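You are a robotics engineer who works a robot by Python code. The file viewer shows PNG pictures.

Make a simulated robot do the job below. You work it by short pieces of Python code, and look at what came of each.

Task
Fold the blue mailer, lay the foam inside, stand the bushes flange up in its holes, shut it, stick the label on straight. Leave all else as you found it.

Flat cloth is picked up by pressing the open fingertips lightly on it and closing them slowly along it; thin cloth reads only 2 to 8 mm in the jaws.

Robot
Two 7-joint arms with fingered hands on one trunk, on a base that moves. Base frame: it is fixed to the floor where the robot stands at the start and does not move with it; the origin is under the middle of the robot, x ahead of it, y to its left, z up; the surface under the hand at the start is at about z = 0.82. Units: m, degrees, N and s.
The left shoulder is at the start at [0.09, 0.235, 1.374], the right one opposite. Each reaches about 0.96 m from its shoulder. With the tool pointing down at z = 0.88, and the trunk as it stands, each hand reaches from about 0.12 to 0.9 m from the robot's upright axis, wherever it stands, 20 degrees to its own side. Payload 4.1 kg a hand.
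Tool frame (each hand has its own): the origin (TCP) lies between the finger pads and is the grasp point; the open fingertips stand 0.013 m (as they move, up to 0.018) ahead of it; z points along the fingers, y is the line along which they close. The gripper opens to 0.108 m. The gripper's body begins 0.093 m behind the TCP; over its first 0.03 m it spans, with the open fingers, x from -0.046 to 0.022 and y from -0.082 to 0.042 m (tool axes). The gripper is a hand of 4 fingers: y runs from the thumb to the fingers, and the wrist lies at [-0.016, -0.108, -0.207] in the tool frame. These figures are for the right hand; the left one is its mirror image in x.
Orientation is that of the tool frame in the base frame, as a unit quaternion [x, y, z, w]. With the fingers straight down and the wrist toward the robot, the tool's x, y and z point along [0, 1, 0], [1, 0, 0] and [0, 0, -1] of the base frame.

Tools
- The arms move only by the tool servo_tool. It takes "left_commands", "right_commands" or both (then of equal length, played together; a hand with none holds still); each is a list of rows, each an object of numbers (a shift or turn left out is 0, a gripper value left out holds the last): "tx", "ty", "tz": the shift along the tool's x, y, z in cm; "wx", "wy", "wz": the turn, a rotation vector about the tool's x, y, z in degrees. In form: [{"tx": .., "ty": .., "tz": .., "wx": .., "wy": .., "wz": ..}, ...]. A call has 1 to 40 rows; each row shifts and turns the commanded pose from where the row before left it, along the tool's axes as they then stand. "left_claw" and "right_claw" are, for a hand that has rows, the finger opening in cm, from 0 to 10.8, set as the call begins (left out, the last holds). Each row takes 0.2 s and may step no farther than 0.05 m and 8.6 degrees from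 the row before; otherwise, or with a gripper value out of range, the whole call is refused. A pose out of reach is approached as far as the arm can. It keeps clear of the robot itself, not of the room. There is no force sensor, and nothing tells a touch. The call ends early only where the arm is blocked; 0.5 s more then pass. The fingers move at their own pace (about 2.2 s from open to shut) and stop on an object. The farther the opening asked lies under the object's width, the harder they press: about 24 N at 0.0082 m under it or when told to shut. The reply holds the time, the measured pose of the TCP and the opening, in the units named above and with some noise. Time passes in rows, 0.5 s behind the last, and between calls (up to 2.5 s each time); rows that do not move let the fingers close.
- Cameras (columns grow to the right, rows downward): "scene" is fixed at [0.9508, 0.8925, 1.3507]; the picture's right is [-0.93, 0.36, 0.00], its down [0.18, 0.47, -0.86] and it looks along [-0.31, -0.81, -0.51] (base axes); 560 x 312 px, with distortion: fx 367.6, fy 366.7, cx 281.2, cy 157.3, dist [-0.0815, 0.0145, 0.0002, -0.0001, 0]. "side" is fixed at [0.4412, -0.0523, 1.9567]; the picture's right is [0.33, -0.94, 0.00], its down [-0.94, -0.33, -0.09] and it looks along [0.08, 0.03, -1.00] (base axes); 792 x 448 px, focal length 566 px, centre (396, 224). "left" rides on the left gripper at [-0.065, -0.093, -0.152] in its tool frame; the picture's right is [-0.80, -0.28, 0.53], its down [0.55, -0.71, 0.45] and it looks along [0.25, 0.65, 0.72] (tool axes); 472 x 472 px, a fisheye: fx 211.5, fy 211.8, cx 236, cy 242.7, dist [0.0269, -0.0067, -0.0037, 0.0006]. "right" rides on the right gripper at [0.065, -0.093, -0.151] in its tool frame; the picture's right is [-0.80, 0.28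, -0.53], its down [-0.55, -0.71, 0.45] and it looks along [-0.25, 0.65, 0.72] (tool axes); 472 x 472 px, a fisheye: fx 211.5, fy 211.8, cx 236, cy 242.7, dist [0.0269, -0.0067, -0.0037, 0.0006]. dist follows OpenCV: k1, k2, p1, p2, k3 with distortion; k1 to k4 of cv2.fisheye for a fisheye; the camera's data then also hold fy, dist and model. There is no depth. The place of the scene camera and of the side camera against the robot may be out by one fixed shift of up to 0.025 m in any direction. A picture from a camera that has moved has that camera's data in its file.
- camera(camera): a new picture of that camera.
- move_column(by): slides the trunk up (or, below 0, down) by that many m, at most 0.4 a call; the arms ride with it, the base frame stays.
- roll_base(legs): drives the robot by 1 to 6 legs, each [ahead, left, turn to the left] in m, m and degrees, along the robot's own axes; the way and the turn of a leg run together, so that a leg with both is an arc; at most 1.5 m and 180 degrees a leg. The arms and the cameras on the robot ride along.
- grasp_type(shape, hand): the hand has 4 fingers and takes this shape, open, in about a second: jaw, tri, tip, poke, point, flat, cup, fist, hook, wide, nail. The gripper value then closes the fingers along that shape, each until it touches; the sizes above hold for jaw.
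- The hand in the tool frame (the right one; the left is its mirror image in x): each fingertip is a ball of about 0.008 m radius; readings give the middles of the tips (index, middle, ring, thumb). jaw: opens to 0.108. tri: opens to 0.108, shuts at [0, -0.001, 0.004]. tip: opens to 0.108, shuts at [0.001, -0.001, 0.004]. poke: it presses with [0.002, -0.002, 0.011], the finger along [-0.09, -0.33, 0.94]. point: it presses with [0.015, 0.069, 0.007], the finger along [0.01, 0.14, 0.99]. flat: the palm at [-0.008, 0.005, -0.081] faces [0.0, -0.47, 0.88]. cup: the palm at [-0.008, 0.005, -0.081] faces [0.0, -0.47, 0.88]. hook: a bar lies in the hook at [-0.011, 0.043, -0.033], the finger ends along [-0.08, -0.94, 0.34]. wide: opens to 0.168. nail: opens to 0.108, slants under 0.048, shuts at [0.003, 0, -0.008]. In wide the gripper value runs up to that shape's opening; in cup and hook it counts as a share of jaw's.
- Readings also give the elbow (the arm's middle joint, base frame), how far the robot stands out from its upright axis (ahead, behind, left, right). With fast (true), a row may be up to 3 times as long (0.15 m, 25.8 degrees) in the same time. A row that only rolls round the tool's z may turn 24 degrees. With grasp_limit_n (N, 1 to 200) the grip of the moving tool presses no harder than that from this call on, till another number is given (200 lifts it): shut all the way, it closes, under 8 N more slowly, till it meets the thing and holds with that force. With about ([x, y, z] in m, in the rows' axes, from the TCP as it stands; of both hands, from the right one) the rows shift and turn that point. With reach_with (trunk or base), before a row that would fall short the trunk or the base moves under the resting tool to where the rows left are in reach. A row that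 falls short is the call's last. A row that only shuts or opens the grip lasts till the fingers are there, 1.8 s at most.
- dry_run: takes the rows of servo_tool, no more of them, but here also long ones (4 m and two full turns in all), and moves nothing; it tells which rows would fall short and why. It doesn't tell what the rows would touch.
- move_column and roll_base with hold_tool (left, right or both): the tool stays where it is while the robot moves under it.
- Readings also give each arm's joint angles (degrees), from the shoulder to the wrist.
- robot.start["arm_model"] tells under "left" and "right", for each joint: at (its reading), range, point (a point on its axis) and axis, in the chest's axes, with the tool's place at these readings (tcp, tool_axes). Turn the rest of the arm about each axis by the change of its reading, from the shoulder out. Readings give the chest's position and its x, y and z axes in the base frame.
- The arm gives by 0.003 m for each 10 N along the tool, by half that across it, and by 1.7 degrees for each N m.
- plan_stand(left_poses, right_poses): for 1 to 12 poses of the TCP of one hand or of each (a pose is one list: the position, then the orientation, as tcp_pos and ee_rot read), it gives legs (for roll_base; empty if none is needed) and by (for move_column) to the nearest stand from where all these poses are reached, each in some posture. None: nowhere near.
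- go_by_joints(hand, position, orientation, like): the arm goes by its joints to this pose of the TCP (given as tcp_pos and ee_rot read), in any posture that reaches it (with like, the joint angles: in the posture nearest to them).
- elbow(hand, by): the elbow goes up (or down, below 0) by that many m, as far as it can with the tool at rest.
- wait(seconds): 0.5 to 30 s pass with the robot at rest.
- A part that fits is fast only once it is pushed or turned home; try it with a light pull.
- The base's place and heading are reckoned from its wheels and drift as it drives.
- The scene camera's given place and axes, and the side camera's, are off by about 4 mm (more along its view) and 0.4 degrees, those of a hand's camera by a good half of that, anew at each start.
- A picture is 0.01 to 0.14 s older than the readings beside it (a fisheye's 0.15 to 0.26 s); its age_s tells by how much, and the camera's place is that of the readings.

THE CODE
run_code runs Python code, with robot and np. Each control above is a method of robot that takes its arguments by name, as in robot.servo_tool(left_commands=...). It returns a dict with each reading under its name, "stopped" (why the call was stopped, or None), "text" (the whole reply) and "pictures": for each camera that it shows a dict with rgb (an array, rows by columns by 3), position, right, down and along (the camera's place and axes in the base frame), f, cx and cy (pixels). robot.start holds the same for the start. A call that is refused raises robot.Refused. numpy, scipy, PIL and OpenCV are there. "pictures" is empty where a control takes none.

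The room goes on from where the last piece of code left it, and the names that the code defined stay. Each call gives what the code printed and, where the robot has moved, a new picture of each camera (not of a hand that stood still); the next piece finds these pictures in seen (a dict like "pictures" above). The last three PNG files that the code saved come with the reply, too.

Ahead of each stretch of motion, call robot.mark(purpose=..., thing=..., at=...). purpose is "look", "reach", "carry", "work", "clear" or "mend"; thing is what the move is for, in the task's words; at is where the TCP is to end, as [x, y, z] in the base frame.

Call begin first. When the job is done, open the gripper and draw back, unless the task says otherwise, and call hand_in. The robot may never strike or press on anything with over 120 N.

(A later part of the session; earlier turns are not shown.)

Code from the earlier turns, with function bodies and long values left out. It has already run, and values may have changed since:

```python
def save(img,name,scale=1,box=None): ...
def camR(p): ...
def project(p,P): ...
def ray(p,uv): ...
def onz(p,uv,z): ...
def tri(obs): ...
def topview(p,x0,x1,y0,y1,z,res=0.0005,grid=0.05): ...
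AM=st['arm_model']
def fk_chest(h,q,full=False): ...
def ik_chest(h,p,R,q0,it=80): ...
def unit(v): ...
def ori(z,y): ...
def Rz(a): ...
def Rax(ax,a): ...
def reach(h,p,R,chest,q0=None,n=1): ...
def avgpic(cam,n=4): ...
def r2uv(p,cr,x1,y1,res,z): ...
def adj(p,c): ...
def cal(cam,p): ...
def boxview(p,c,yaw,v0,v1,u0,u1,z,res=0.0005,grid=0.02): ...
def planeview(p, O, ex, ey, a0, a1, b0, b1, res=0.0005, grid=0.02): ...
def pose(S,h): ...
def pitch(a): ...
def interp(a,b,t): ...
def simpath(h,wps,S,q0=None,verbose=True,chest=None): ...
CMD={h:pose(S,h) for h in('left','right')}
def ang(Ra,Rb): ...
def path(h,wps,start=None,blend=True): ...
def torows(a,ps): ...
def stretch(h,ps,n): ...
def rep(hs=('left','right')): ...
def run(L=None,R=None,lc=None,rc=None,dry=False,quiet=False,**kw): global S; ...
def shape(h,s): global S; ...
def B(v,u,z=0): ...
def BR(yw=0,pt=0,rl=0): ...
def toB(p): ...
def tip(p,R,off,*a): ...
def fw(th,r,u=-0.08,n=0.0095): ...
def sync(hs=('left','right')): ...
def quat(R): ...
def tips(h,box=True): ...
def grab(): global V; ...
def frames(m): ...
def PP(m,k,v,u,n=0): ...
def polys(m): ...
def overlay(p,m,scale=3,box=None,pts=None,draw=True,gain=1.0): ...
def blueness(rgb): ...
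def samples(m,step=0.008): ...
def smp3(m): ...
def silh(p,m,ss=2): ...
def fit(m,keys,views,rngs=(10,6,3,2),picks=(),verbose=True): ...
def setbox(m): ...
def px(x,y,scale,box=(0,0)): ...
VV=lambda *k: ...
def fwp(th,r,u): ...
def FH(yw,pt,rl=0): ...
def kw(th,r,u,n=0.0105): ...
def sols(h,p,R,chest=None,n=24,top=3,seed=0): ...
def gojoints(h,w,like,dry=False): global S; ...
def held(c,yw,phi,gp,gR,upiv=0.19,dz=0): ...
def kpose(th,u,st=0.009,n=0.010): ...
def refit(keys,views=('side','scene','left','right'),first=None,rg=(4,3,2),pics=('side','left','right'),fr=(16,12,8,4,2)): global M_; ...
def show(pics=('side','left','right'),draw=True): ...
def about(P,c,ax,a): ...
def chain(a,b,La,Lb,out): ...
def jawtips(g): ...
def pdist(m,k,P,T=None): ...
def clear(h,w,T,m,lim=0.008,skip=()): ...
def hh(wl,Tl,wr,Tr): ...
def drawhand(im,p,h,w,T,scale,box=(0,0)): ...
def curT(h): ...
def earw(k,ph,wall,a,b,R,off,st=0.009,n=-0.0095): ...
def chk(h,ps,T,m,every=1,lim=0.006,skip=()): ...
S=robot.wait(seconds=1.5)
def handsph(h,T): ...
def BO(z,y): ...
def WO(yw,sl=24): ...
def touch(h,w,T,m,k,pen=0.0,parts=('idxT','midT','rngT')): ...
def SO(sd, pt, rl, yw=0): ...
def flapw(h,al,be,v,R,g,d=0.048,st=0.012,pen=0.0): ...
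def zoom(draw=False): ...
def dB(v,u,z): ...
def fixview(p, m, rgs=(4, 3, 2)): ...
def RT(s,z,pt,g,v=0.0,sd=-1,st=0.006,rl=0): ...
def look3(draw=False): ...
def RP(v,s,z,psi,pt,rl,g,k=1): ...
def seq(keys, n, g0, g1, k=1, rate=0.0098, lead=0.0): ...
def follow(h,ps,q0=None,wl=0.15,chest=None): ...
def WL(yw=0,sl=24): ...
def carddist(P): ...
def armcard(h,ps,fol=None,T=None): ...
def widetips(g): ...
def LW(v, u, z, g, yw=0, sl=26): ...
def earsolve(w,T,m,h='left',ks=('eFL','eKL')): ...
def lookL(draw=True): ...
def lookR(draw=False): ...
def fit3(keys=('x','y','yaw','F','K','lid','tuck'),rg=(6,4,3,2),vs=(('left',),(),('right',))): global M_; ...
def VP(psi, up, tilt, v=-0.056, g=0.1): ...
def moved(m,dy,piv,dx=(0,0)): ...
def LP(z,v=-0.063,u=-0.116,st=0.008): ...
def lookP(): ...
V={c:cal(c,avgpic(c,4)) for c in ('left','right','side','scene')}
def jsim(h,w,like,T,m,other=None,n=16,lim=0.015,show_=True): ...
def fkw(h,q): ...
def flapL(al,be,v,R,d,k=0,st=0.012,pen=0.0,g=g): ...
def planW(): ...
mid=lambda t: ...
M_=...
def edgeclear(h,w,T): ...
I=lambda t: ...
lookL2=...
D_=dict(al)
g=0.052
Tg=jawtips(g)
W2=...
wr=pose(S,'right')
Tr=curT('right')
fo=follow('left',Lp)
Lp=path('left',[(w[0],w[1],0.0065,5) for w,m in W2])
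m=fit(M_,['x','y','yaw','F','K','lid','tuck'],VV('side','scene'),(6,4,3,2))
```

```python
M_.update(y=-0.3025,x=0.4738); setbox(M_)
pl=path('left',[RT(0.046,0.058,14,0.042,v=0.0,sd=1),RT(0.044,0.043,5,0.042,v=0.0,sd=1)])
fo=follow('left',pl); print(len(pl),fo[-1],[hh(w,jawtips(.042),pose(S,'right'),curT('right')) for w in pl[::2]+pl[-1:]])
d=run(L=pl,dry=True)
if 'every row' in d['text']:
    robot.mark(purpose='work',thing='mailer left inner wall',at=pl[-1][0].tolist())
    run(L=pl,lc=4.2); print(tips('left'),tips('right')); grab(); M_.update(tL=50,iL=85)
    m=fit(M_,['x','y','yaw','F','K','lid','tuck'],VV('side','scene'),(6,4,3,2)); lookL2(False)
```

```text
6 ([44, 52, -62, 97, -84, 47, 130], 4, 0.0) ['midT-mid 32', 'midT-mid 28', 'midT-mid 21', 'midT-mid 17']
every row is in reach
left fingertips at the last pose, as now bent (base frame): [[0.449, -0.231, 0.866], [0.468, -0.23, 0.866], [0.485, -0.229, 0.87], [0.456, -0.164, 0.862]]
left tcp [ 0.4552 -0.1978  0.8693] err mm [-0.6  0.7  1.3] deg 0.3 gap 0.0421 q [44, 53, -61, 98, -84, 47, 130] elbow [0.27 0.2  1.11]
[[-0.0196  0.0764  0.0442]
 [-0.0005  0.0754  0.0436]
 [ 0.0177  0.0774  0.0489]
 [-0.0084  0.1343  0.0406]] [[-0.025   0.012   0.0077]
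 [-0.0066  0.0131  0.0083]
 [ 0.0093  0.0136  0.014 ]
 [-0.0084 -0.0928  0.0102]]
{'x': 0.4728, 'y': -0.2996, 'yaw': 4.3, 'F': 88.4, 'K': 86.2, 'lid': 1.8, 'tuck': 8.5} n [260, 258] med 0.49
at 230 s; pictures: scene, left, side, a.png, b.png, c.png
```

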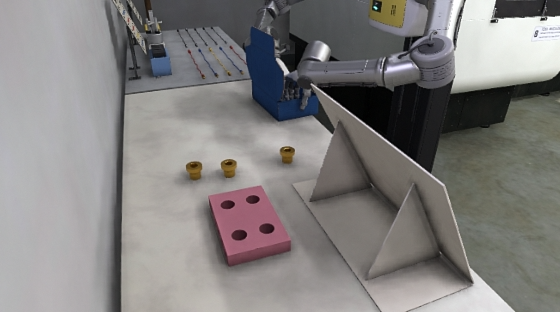

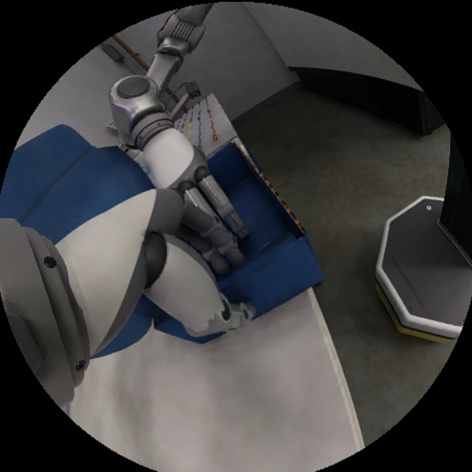

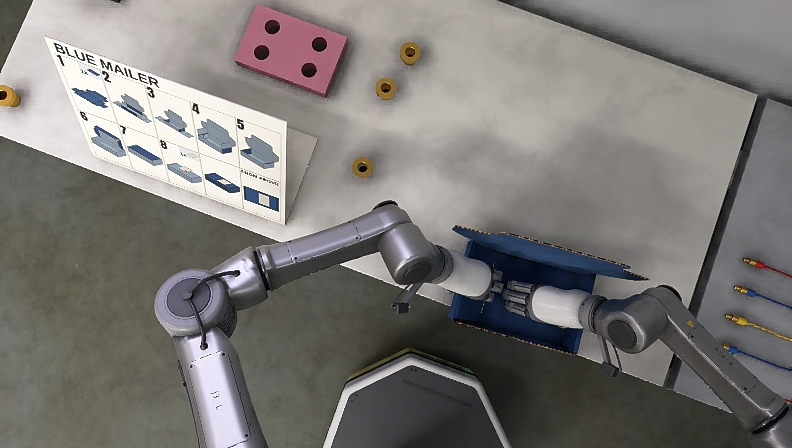

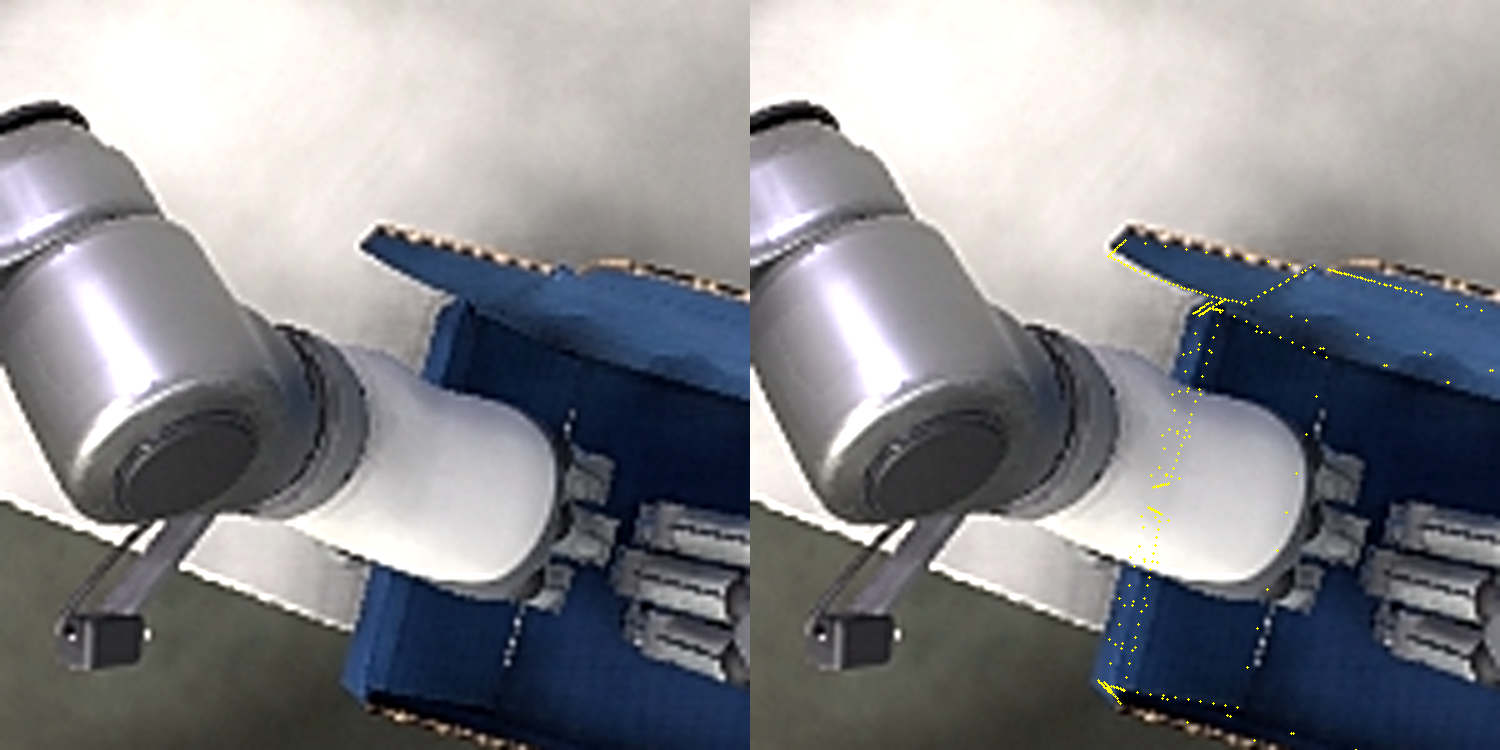

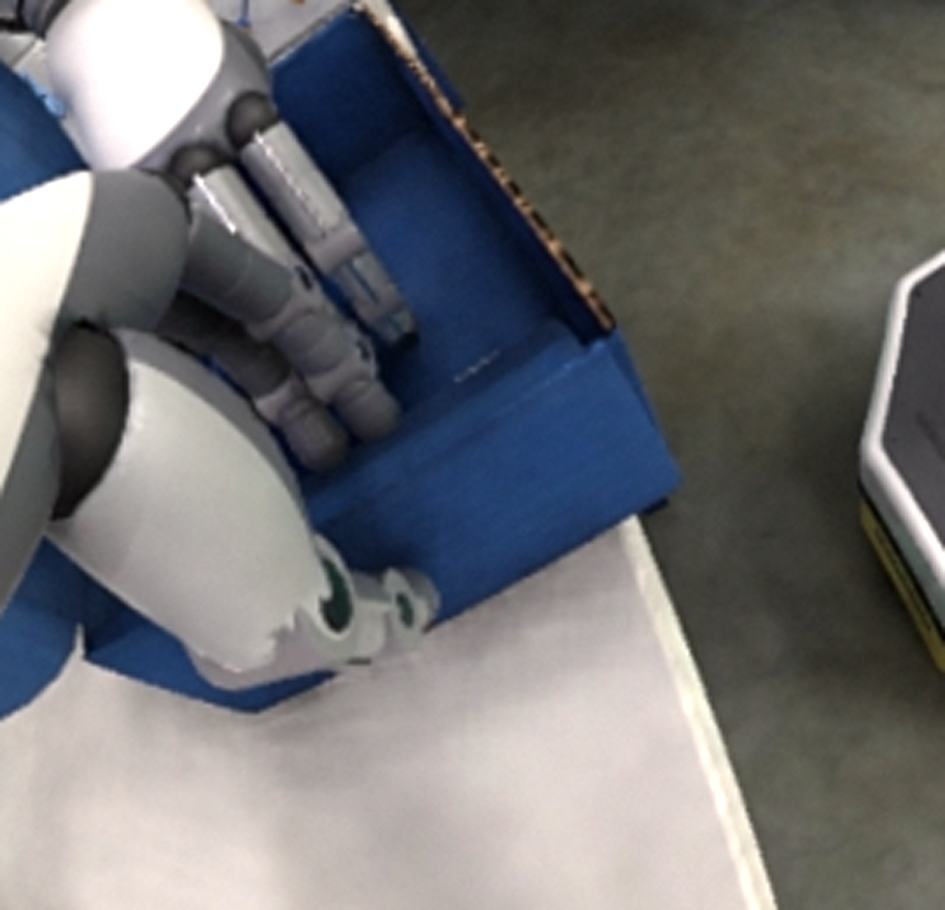

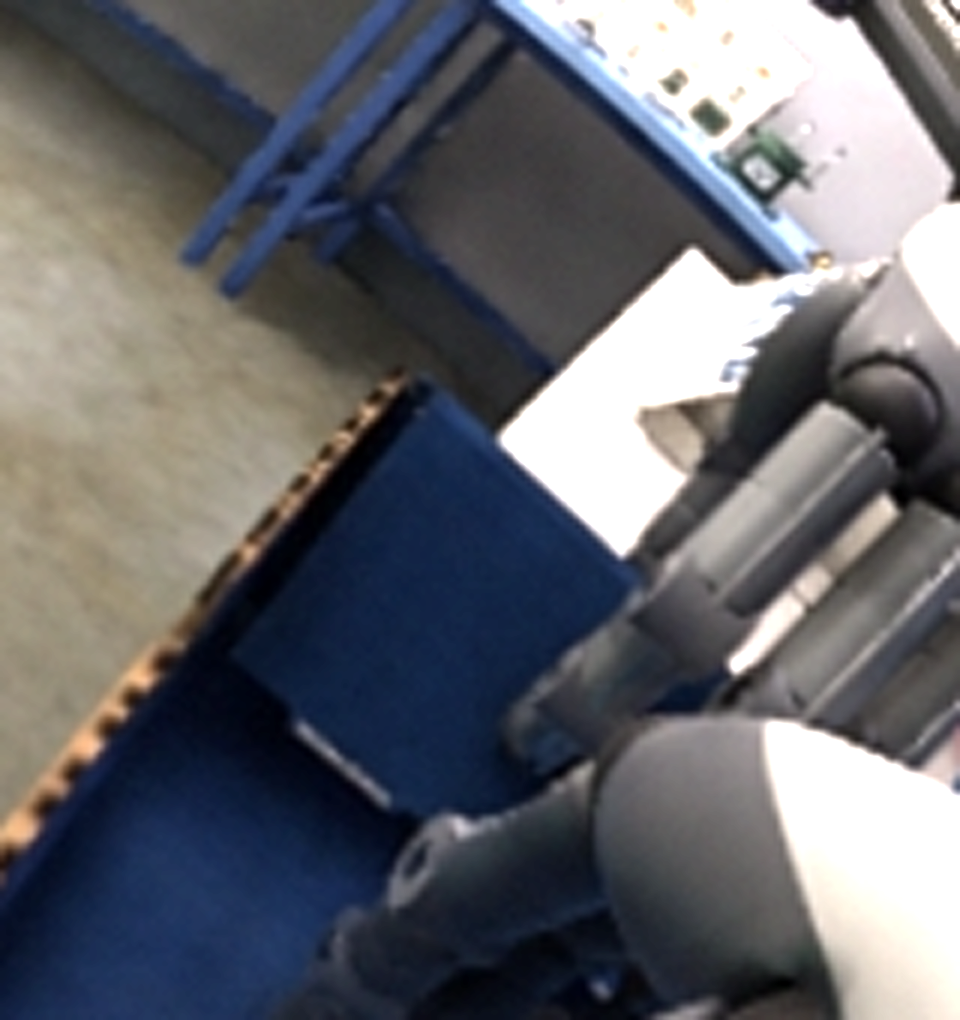

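```python
M_.update(y=-0.3015,x=0.4735); setbox(M_)
p1=stretch('left',path('left',[RT(0.033,0.031,1,0.027,v=0.0,sd=1)]),6)
w2=RT(0.0145,0.020,0,0.008,v=0.0,sd=1); fo=follow('left',p1+[w2[:2]]); print(fo[-1],AM['left']['range'])
d=run(L=p1+[w2[:2]],dry=True)
if 'every row' in d['text']:
    robot.mark(purpose='work',thing='mailer left inner wall',at=w2[0].tolist())
    run(L=p1,lc=2.7); print(tips('left'))
    p2=stretch('left',path('left',[w2]),7)
    run(L=p2+[p2[-1]]*3,lc=0.0,grasp_limit_n=16); print(tips('left'),tips('right')); grab(); M_.update(tL=80,iL=100,oL=90)
    m=fit(M_,['x','y','yaw','F','K','lid','tuck'],VV('side','scene'),(6,4,3,2)); lookL2(False)
```

```text
([46, 52, -65, 96, -87, 48, 133], 1, 0.0) [[-66.0, 170.0], [-23.0, 147.0], [-147.0, 147.0], [2.0, 144.0], [-164.0, 164.0], [-115.0, 115.0], [-172.0, 172.0]]
every row is in reach
left fingertips at the last pose, as now bent (base frame): [[0.448, -0.213, 0.843], [0.467, -0.213, 0.842], [0.484, -0.211, 0.847], [0.454, -0.155, 0.844]]
left tcp [ 0.4552 -0.1912  0.8567] err mm [-0.   3.  -1.4] deg 0.3 gap 0.0317 q [46, 52, -64, 97, -88, 48, 134] elbow [0.28 0.19 1.12]
[[-0.0183  0.0871  0.0297]
 [ 0.0005  0.0867  0.03  ]
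 [ 0.0176  0.0883  0.0333]
 [-0.0092  0.1279  0.0311]]
left tcp [ 0.4555 -0.1896  0.857 ] err mm [ 1.  -4.3  9.5] deg 0.7 gap 0.0257 q [46, 53, -64, 97, -87, 48, 133] elbow [0.28 0.2  1.12]
[[-0.0175  0.0925  0.0308]
 [ 0.0012  0.0903  0.0301]
 [ 0.0178  0.0921  0.0338]
 [-0.011   0.1241  0.033 ]] [[-0.0261  0.0112  0.0085]
 [-0.0065  0.0124  0.0086]
 [ 0.0093  0.0122  0.0138]
 [-0.0086 -0.0942  0.01  ]]
{'x': 0.4726, 'y': -0.2989, 'yaw': 4.4, 'F': 88.6, 'K': 85.9, 'lid': 2.1, 'tuck': 8.4} n [258, 266] med 0.5
at 235 s; pictures: scene, left, side, a.png, b.png, c.png
```

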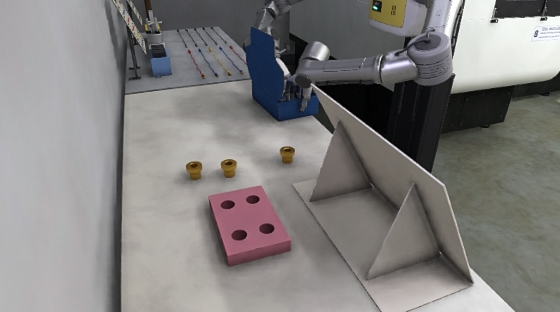

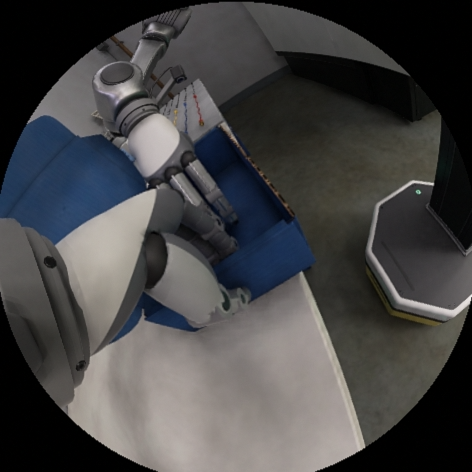

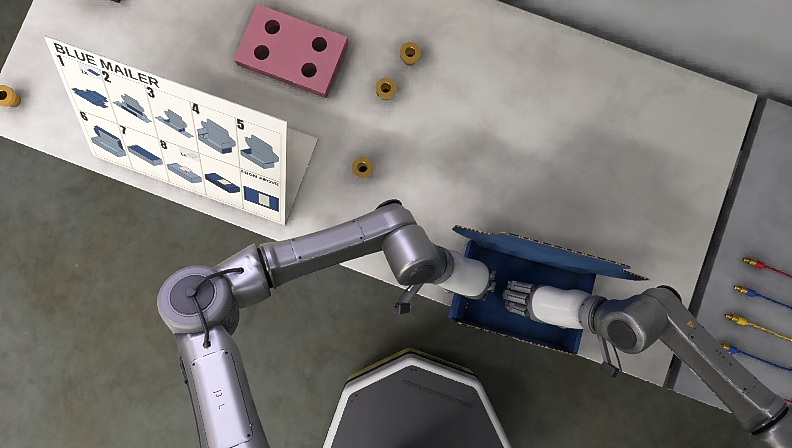

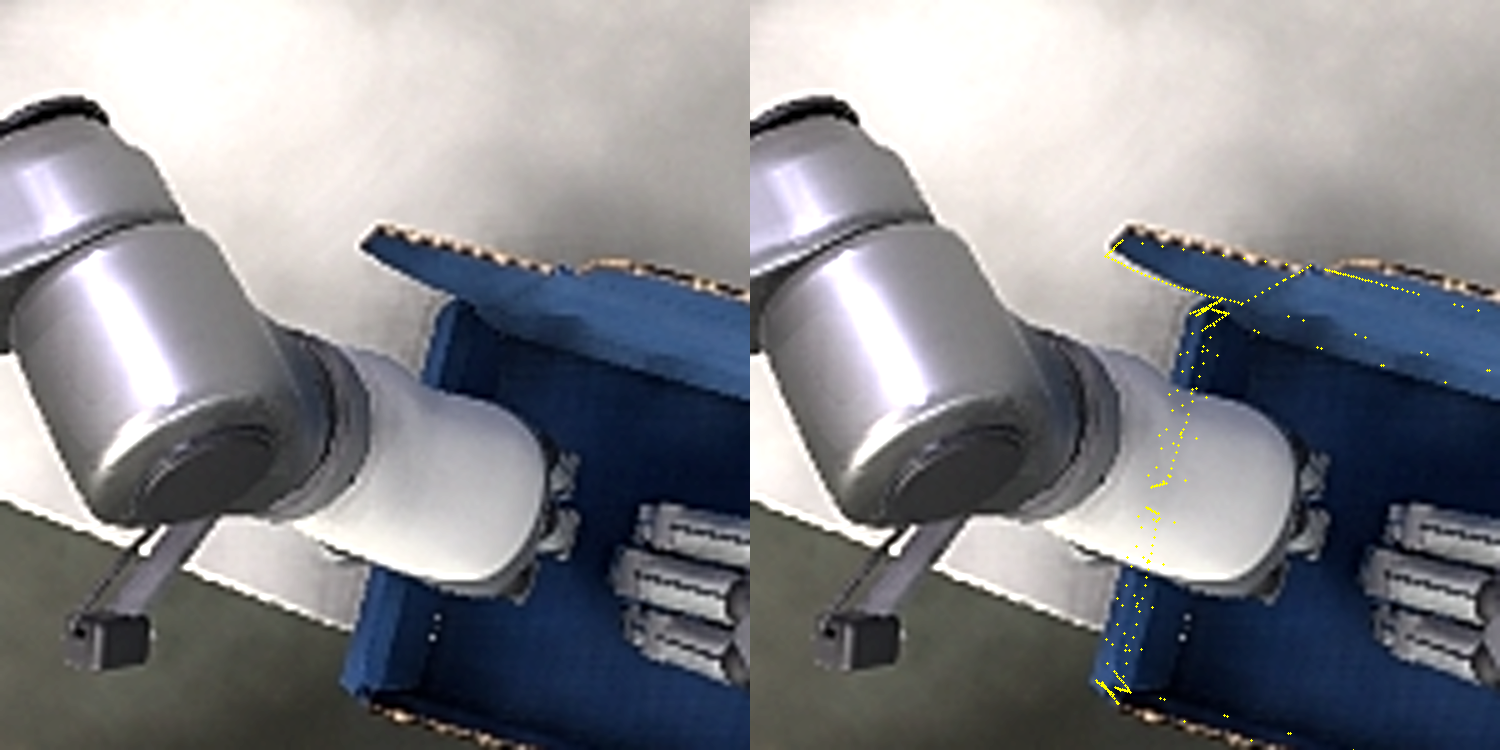

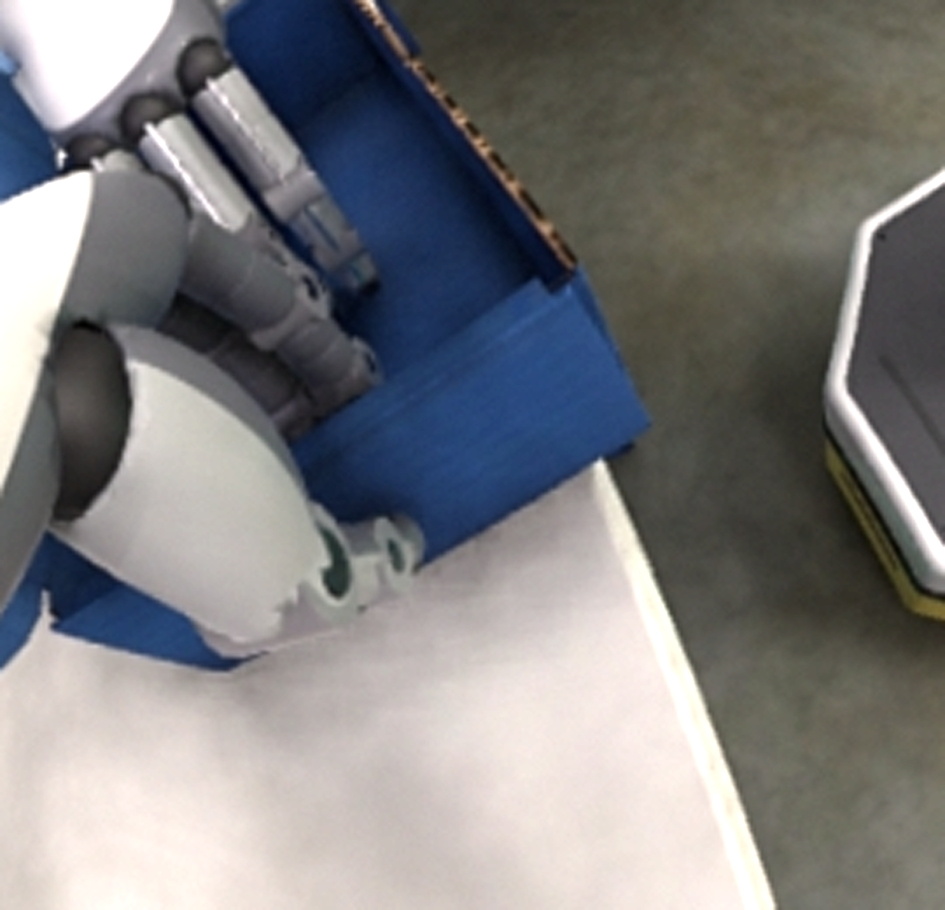

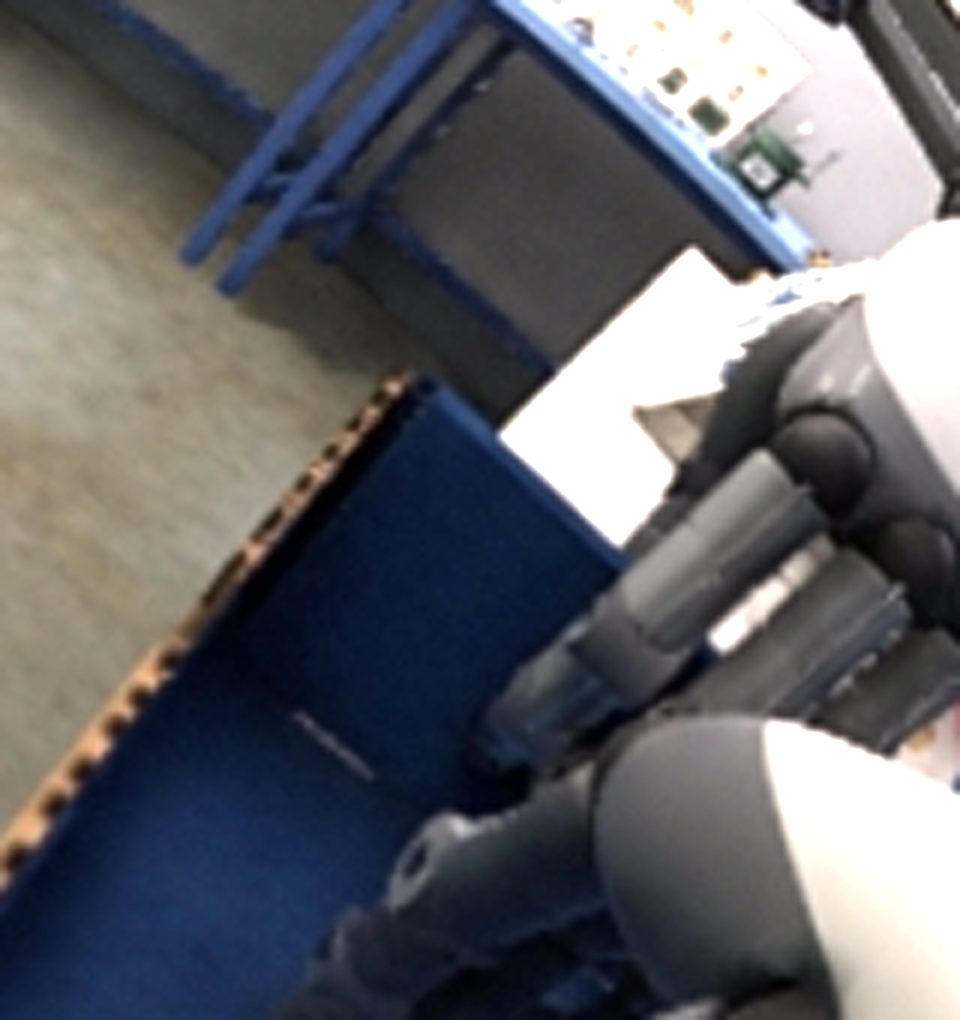

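```python
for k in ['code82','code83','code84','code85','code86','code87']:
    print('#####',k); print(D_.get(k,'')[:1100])
r=robot.camera(camera='right'); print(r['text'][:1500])
V['right']=cal('right',avgpic('right',6)); V['side']=cal('side',avgpic('side',6))
save(overlay(V['right'],M_,10,(215,120,315,220),gain=2.6,draw=False),'a.png'); save(overlay(V['side'],M_,12,(440,280,520,340),gain=2.2,draw=False),'b.png')
```

```text
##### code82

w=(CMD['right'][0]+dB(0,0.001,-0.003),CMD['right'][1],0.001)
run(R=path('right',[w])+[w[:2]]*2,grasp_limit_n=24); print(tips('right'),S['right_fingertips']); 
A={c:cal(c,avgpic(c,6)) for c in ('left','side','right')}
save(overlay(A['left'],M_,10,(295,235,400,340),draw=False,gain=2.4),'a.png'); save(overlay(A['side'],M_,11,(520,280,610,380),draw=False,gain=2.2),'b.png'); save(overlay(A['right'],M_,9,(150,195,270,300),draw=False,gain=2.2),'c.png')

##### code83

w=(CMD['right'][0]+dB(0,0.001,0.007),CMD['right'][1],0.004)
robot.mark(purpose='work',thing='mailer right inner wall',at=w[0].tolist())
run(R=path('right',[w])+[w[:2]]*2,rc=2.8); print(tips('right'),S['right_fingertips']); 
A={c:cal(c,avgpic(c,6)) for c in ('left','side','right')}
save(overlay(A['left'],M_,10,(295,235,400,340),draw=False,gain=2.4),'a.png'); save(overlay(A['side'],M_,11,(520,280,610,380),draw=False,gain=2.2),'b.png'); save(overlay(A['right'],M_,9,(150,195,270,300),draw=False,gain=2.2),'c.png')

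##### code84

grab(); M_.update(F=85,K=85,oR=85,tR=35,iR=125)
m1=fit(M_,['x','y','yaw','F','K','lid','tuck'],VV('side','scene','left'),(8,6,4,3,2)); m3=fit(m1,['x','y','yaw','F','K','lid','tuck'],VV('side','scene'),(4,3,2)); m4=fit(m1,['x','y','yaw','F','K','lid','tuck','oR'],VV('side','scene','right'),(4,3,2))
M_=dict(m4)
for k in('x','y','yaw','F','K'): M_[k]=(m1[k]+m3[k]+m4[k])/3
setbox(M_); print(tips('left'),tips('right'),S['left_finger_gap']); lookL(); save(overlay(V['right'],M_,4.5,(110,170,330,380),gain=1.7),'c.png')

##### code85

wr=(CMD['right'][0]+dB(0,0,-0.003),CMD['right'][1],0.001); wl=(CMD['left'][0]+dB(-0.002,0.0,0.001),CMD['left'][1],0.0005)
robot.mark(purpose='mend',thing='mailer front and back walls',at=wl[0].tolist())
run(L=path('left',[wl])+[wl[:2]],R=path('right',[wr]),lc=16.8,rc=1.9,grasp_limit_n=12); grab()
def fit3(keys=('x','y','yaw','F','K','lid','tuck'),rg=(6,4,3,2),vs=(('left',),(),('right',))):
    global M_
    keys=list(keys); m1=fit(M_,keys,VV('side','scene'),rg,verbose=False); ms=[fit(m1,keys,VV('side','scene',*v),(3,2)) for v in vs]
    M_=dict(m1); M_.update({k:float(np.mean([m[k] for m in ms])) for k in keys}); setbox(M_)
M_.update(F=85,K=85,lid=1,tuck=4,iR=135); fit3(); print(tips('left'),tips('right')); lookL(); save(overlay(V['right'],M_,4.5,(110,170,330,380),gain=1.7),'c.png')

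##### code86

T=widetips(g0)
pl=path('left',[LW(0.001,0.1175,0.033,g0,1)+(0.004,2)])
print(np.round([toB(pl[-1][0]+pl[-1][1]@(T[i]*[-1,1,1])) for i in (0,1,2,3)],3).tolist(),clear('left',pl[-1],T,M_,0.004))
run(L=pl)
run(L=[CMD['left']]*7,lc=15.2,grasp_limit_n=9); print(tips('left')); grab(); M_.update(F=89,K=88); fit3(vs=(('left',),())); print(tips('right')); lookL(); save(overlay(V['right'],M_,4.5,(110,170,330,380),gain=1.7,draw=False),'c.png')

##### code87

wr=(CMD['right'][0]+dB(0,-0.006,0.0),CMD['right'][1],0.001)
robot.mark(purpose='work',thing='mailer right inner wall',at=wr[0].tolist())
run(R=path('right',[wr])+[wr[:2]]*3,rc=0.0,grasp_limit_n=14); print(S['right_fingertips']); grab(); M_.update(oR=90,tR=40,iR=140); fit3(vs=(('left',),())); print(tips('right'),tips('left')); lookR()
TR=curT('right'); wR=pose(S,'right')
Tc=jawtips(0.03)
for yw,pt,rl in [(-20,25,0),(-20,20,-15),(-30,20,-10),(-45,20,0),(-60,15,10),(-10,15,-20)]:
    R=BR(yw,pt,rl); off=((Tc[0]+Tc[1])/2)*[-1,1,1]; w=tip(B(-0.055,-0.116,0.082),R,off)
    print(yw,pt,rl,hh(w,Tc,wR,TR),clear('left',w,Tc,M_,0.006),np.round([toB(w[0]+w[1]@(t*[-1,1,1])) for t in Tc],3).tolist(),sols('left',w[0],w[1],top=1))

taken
at 235 s; pictures: a.png, b.png
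```

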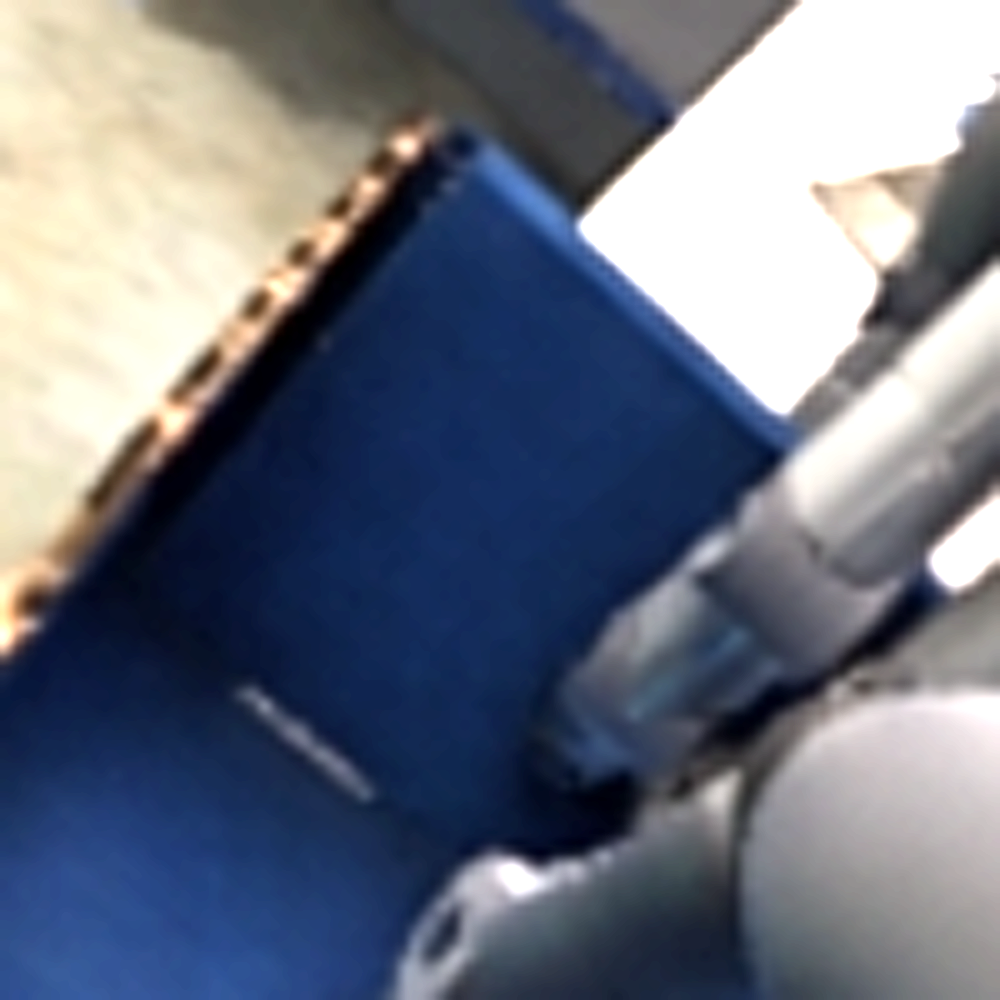

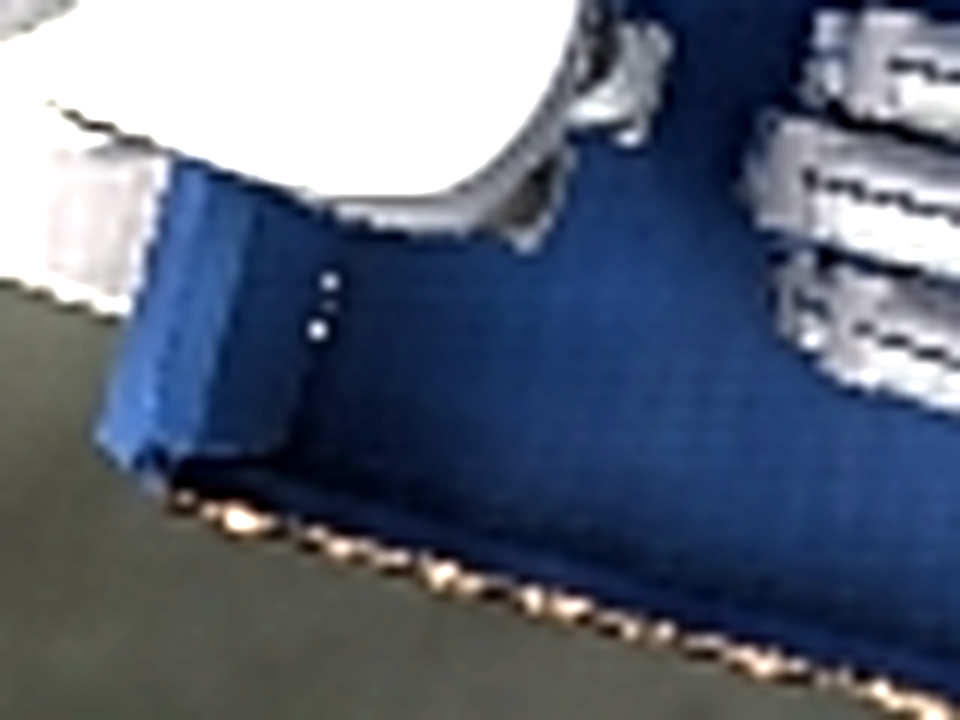

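```python
P_=tri([(V['side'],(467.1,305.4)),(V['right'],(245.5,194.5))]) if False else None
print(toB(onz(V['side'],(467.1,305.4),0.8245)),toB(onz(V['right'],(245.5,194.5),0.8245)))
w=(CMD['left'][0]+dB(0,0.0,0.007),CMD['left'][1],0.0025)
robot.mark(purpose='work',thing='mailer left inner wall',at=w[0].tolist())
run(L=path('left',[w])+[w[:2]]*3,lc=0.0,grasp_limit_n=24); print(tips('left'),tips('right'))
def lookT():
    global V
    V['right']=cal('right',avgpic('right',5)); V['side']=cal('side',avgpic('side',5)); V['left']=cal('left',avgpic('left',3))
    save(overlay(V['right'],M_,9,(215,120,315,220),gain=2.6,draw=False),'a.png'); save(overlay(V['side'],M_,9,(435,230,525,340),gain=2.0,draw=False),'b.png'); save(overlay(V['left'],M_,7,(200,200,330,330),gain=2.0,draw=False),'c.png')
lookT()
```

```text
[-0.04710789  0.08966988  0.001     ] [-0.041217    0.09146248  0.001     ]
left tcp [ 0.4549 -0.1875  0.8575] err mm [ 0.4 -2.2  3. ] deg 0.4 gap 0.0237 q [46, 53, -64, 97, -87, 49, 133] elbow [0.28 0.2  1.12]
[[-0.0189  0.0939  0.0298]
 [ 0.0007  0.0924  0.0304]
 [ 0.0173  0.0942  0.0341]
 [-0.0115  0.1262  0.0335]] [[-0.0262  0.0119  0.0087]
 [-0.0071  0.0122  0.0088]
 [ 0.0093  0.013   0.0139]
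 [-0.0085 -0.0934  0.0101]]
at 236 s; pictures: scene, side, a.png, b.png, c.png
```

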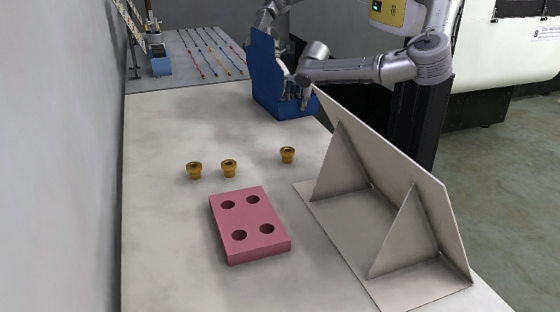

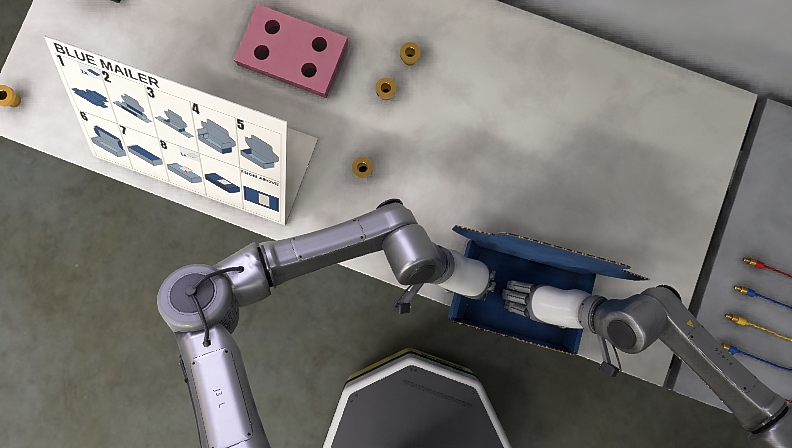

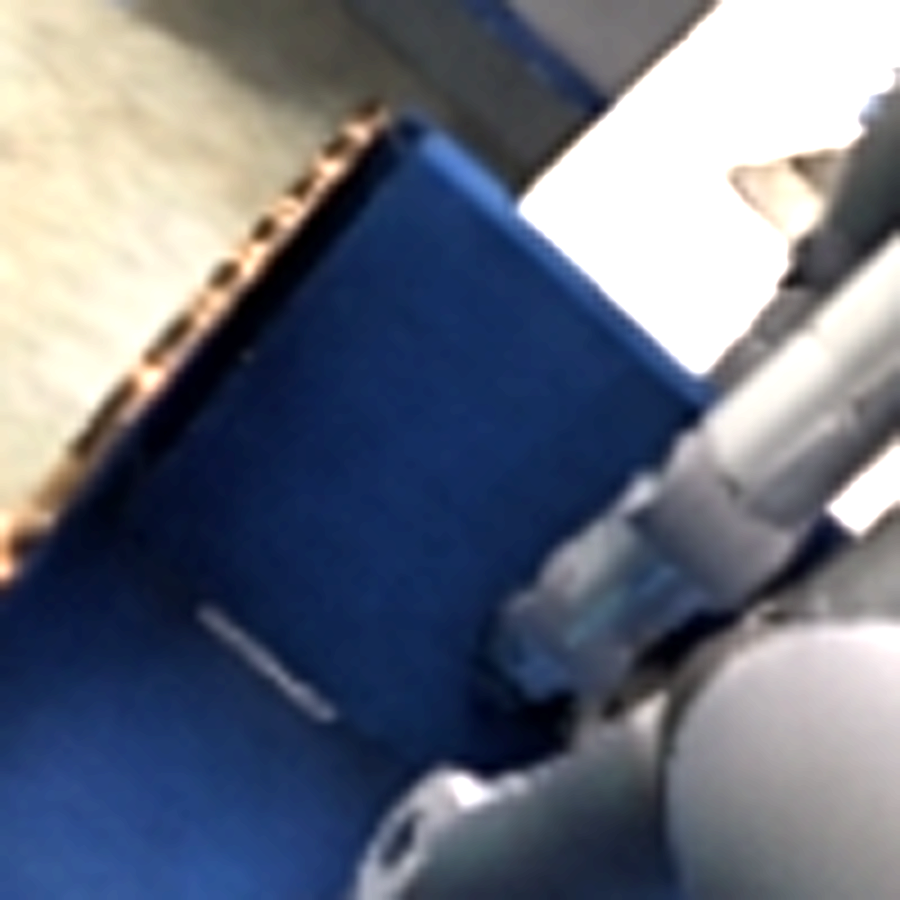

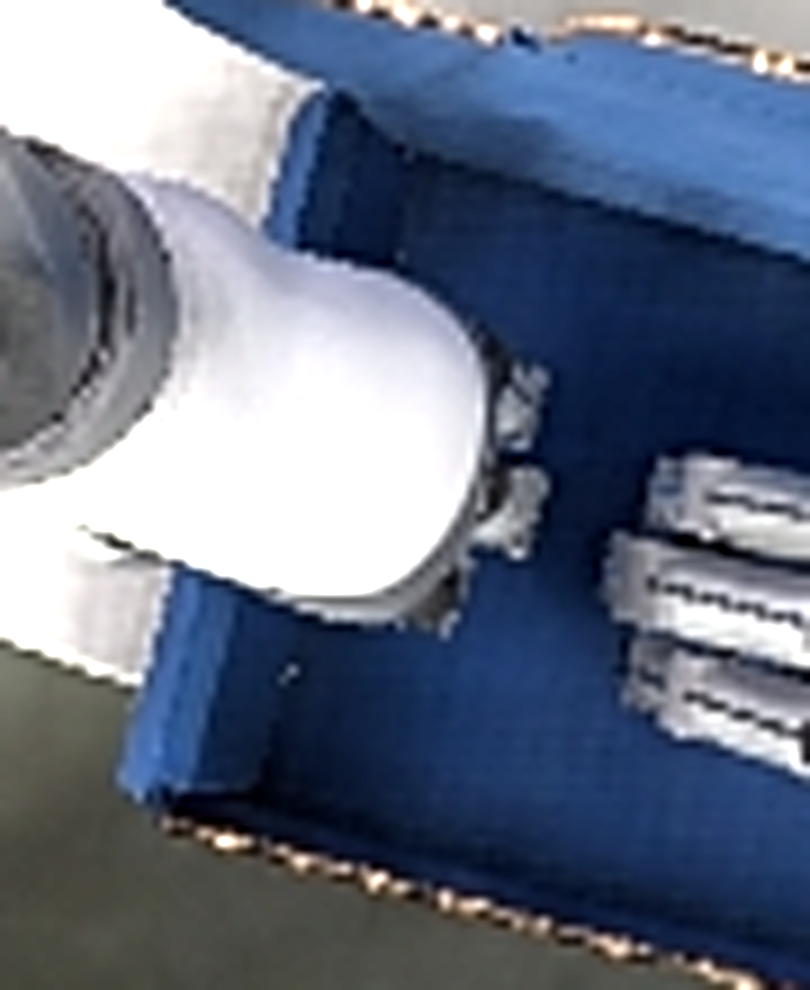

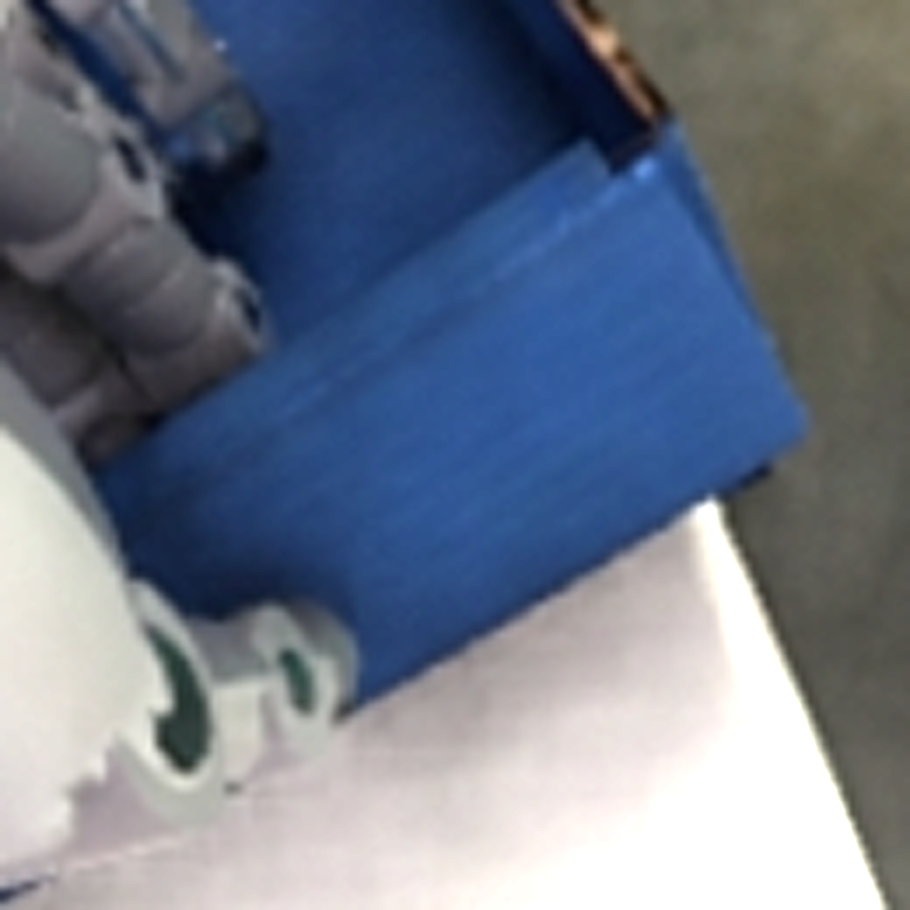

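```python
p,R=pose(S,'left'); print(toB(p),toB(CMD['left'][0]),S['left_fingertips'])
th=p+R@np.array(S['left_fingertips'][3]); R2=SO(1,7,0); p2=th+R2@R.T@(p-th)+dB(0,0.002,0.0015)
pl=path('left',[(p2,R2,0.003,2)]); print(len(pl),toB(p2))
robot.mark(purpose='work',thing='mailer left inner wall',at=p2.tolist())
run(L=pl+[pl[-1]]*3,lc=0.0,grasp_limit_n=24); print(tips('left'),tips('right'),S['left_fingertips']); lookT()
```

```text
[-0.00979921  0.11509099  0.034     ] [-0.01    0.1173  0.031 ] [[-0.009, 0.0212, 0.0043], [0.0106, 0.0226, 0.0037], [0.0272, 0.0208, 0.0], [-0.0017, -0.0111, 0.0004]]
4 [-0.00976874  0.11722452  0.03678358]
left tcp [ 0.4537 -0.1835  0.8574] err mm [-1.1  1.9 -2.9] deg 0.3 gap 0.0134 q [40, 54, -60, 96, -80, 46, 124] elbow [0.25 0.21 1.1 ]
[[-0.0186  0.1051  0.0323]
 [-0.001   0.104   0.0327]
 [ 0.0158  0.1031  0.0368]
 [-0.0126  0.1242  0.033 ]] [[-0.0249  0.0122  0.0068]
 [-0.0068  0.0117  0.0078]
 [ 0.01    0.0146  0.0132]
 [-0.0074 -0.0919  0.0099]] [[-0.0079, 0.0138, 0.0033], [0.0097, 0.0149, 0.003], [0.0265, 0.0163, -0.001], [-0.0019, -0.0051, 0.0003]]
at 238 s; pictures: scene, left, side, a.png, b.png, c.png
```

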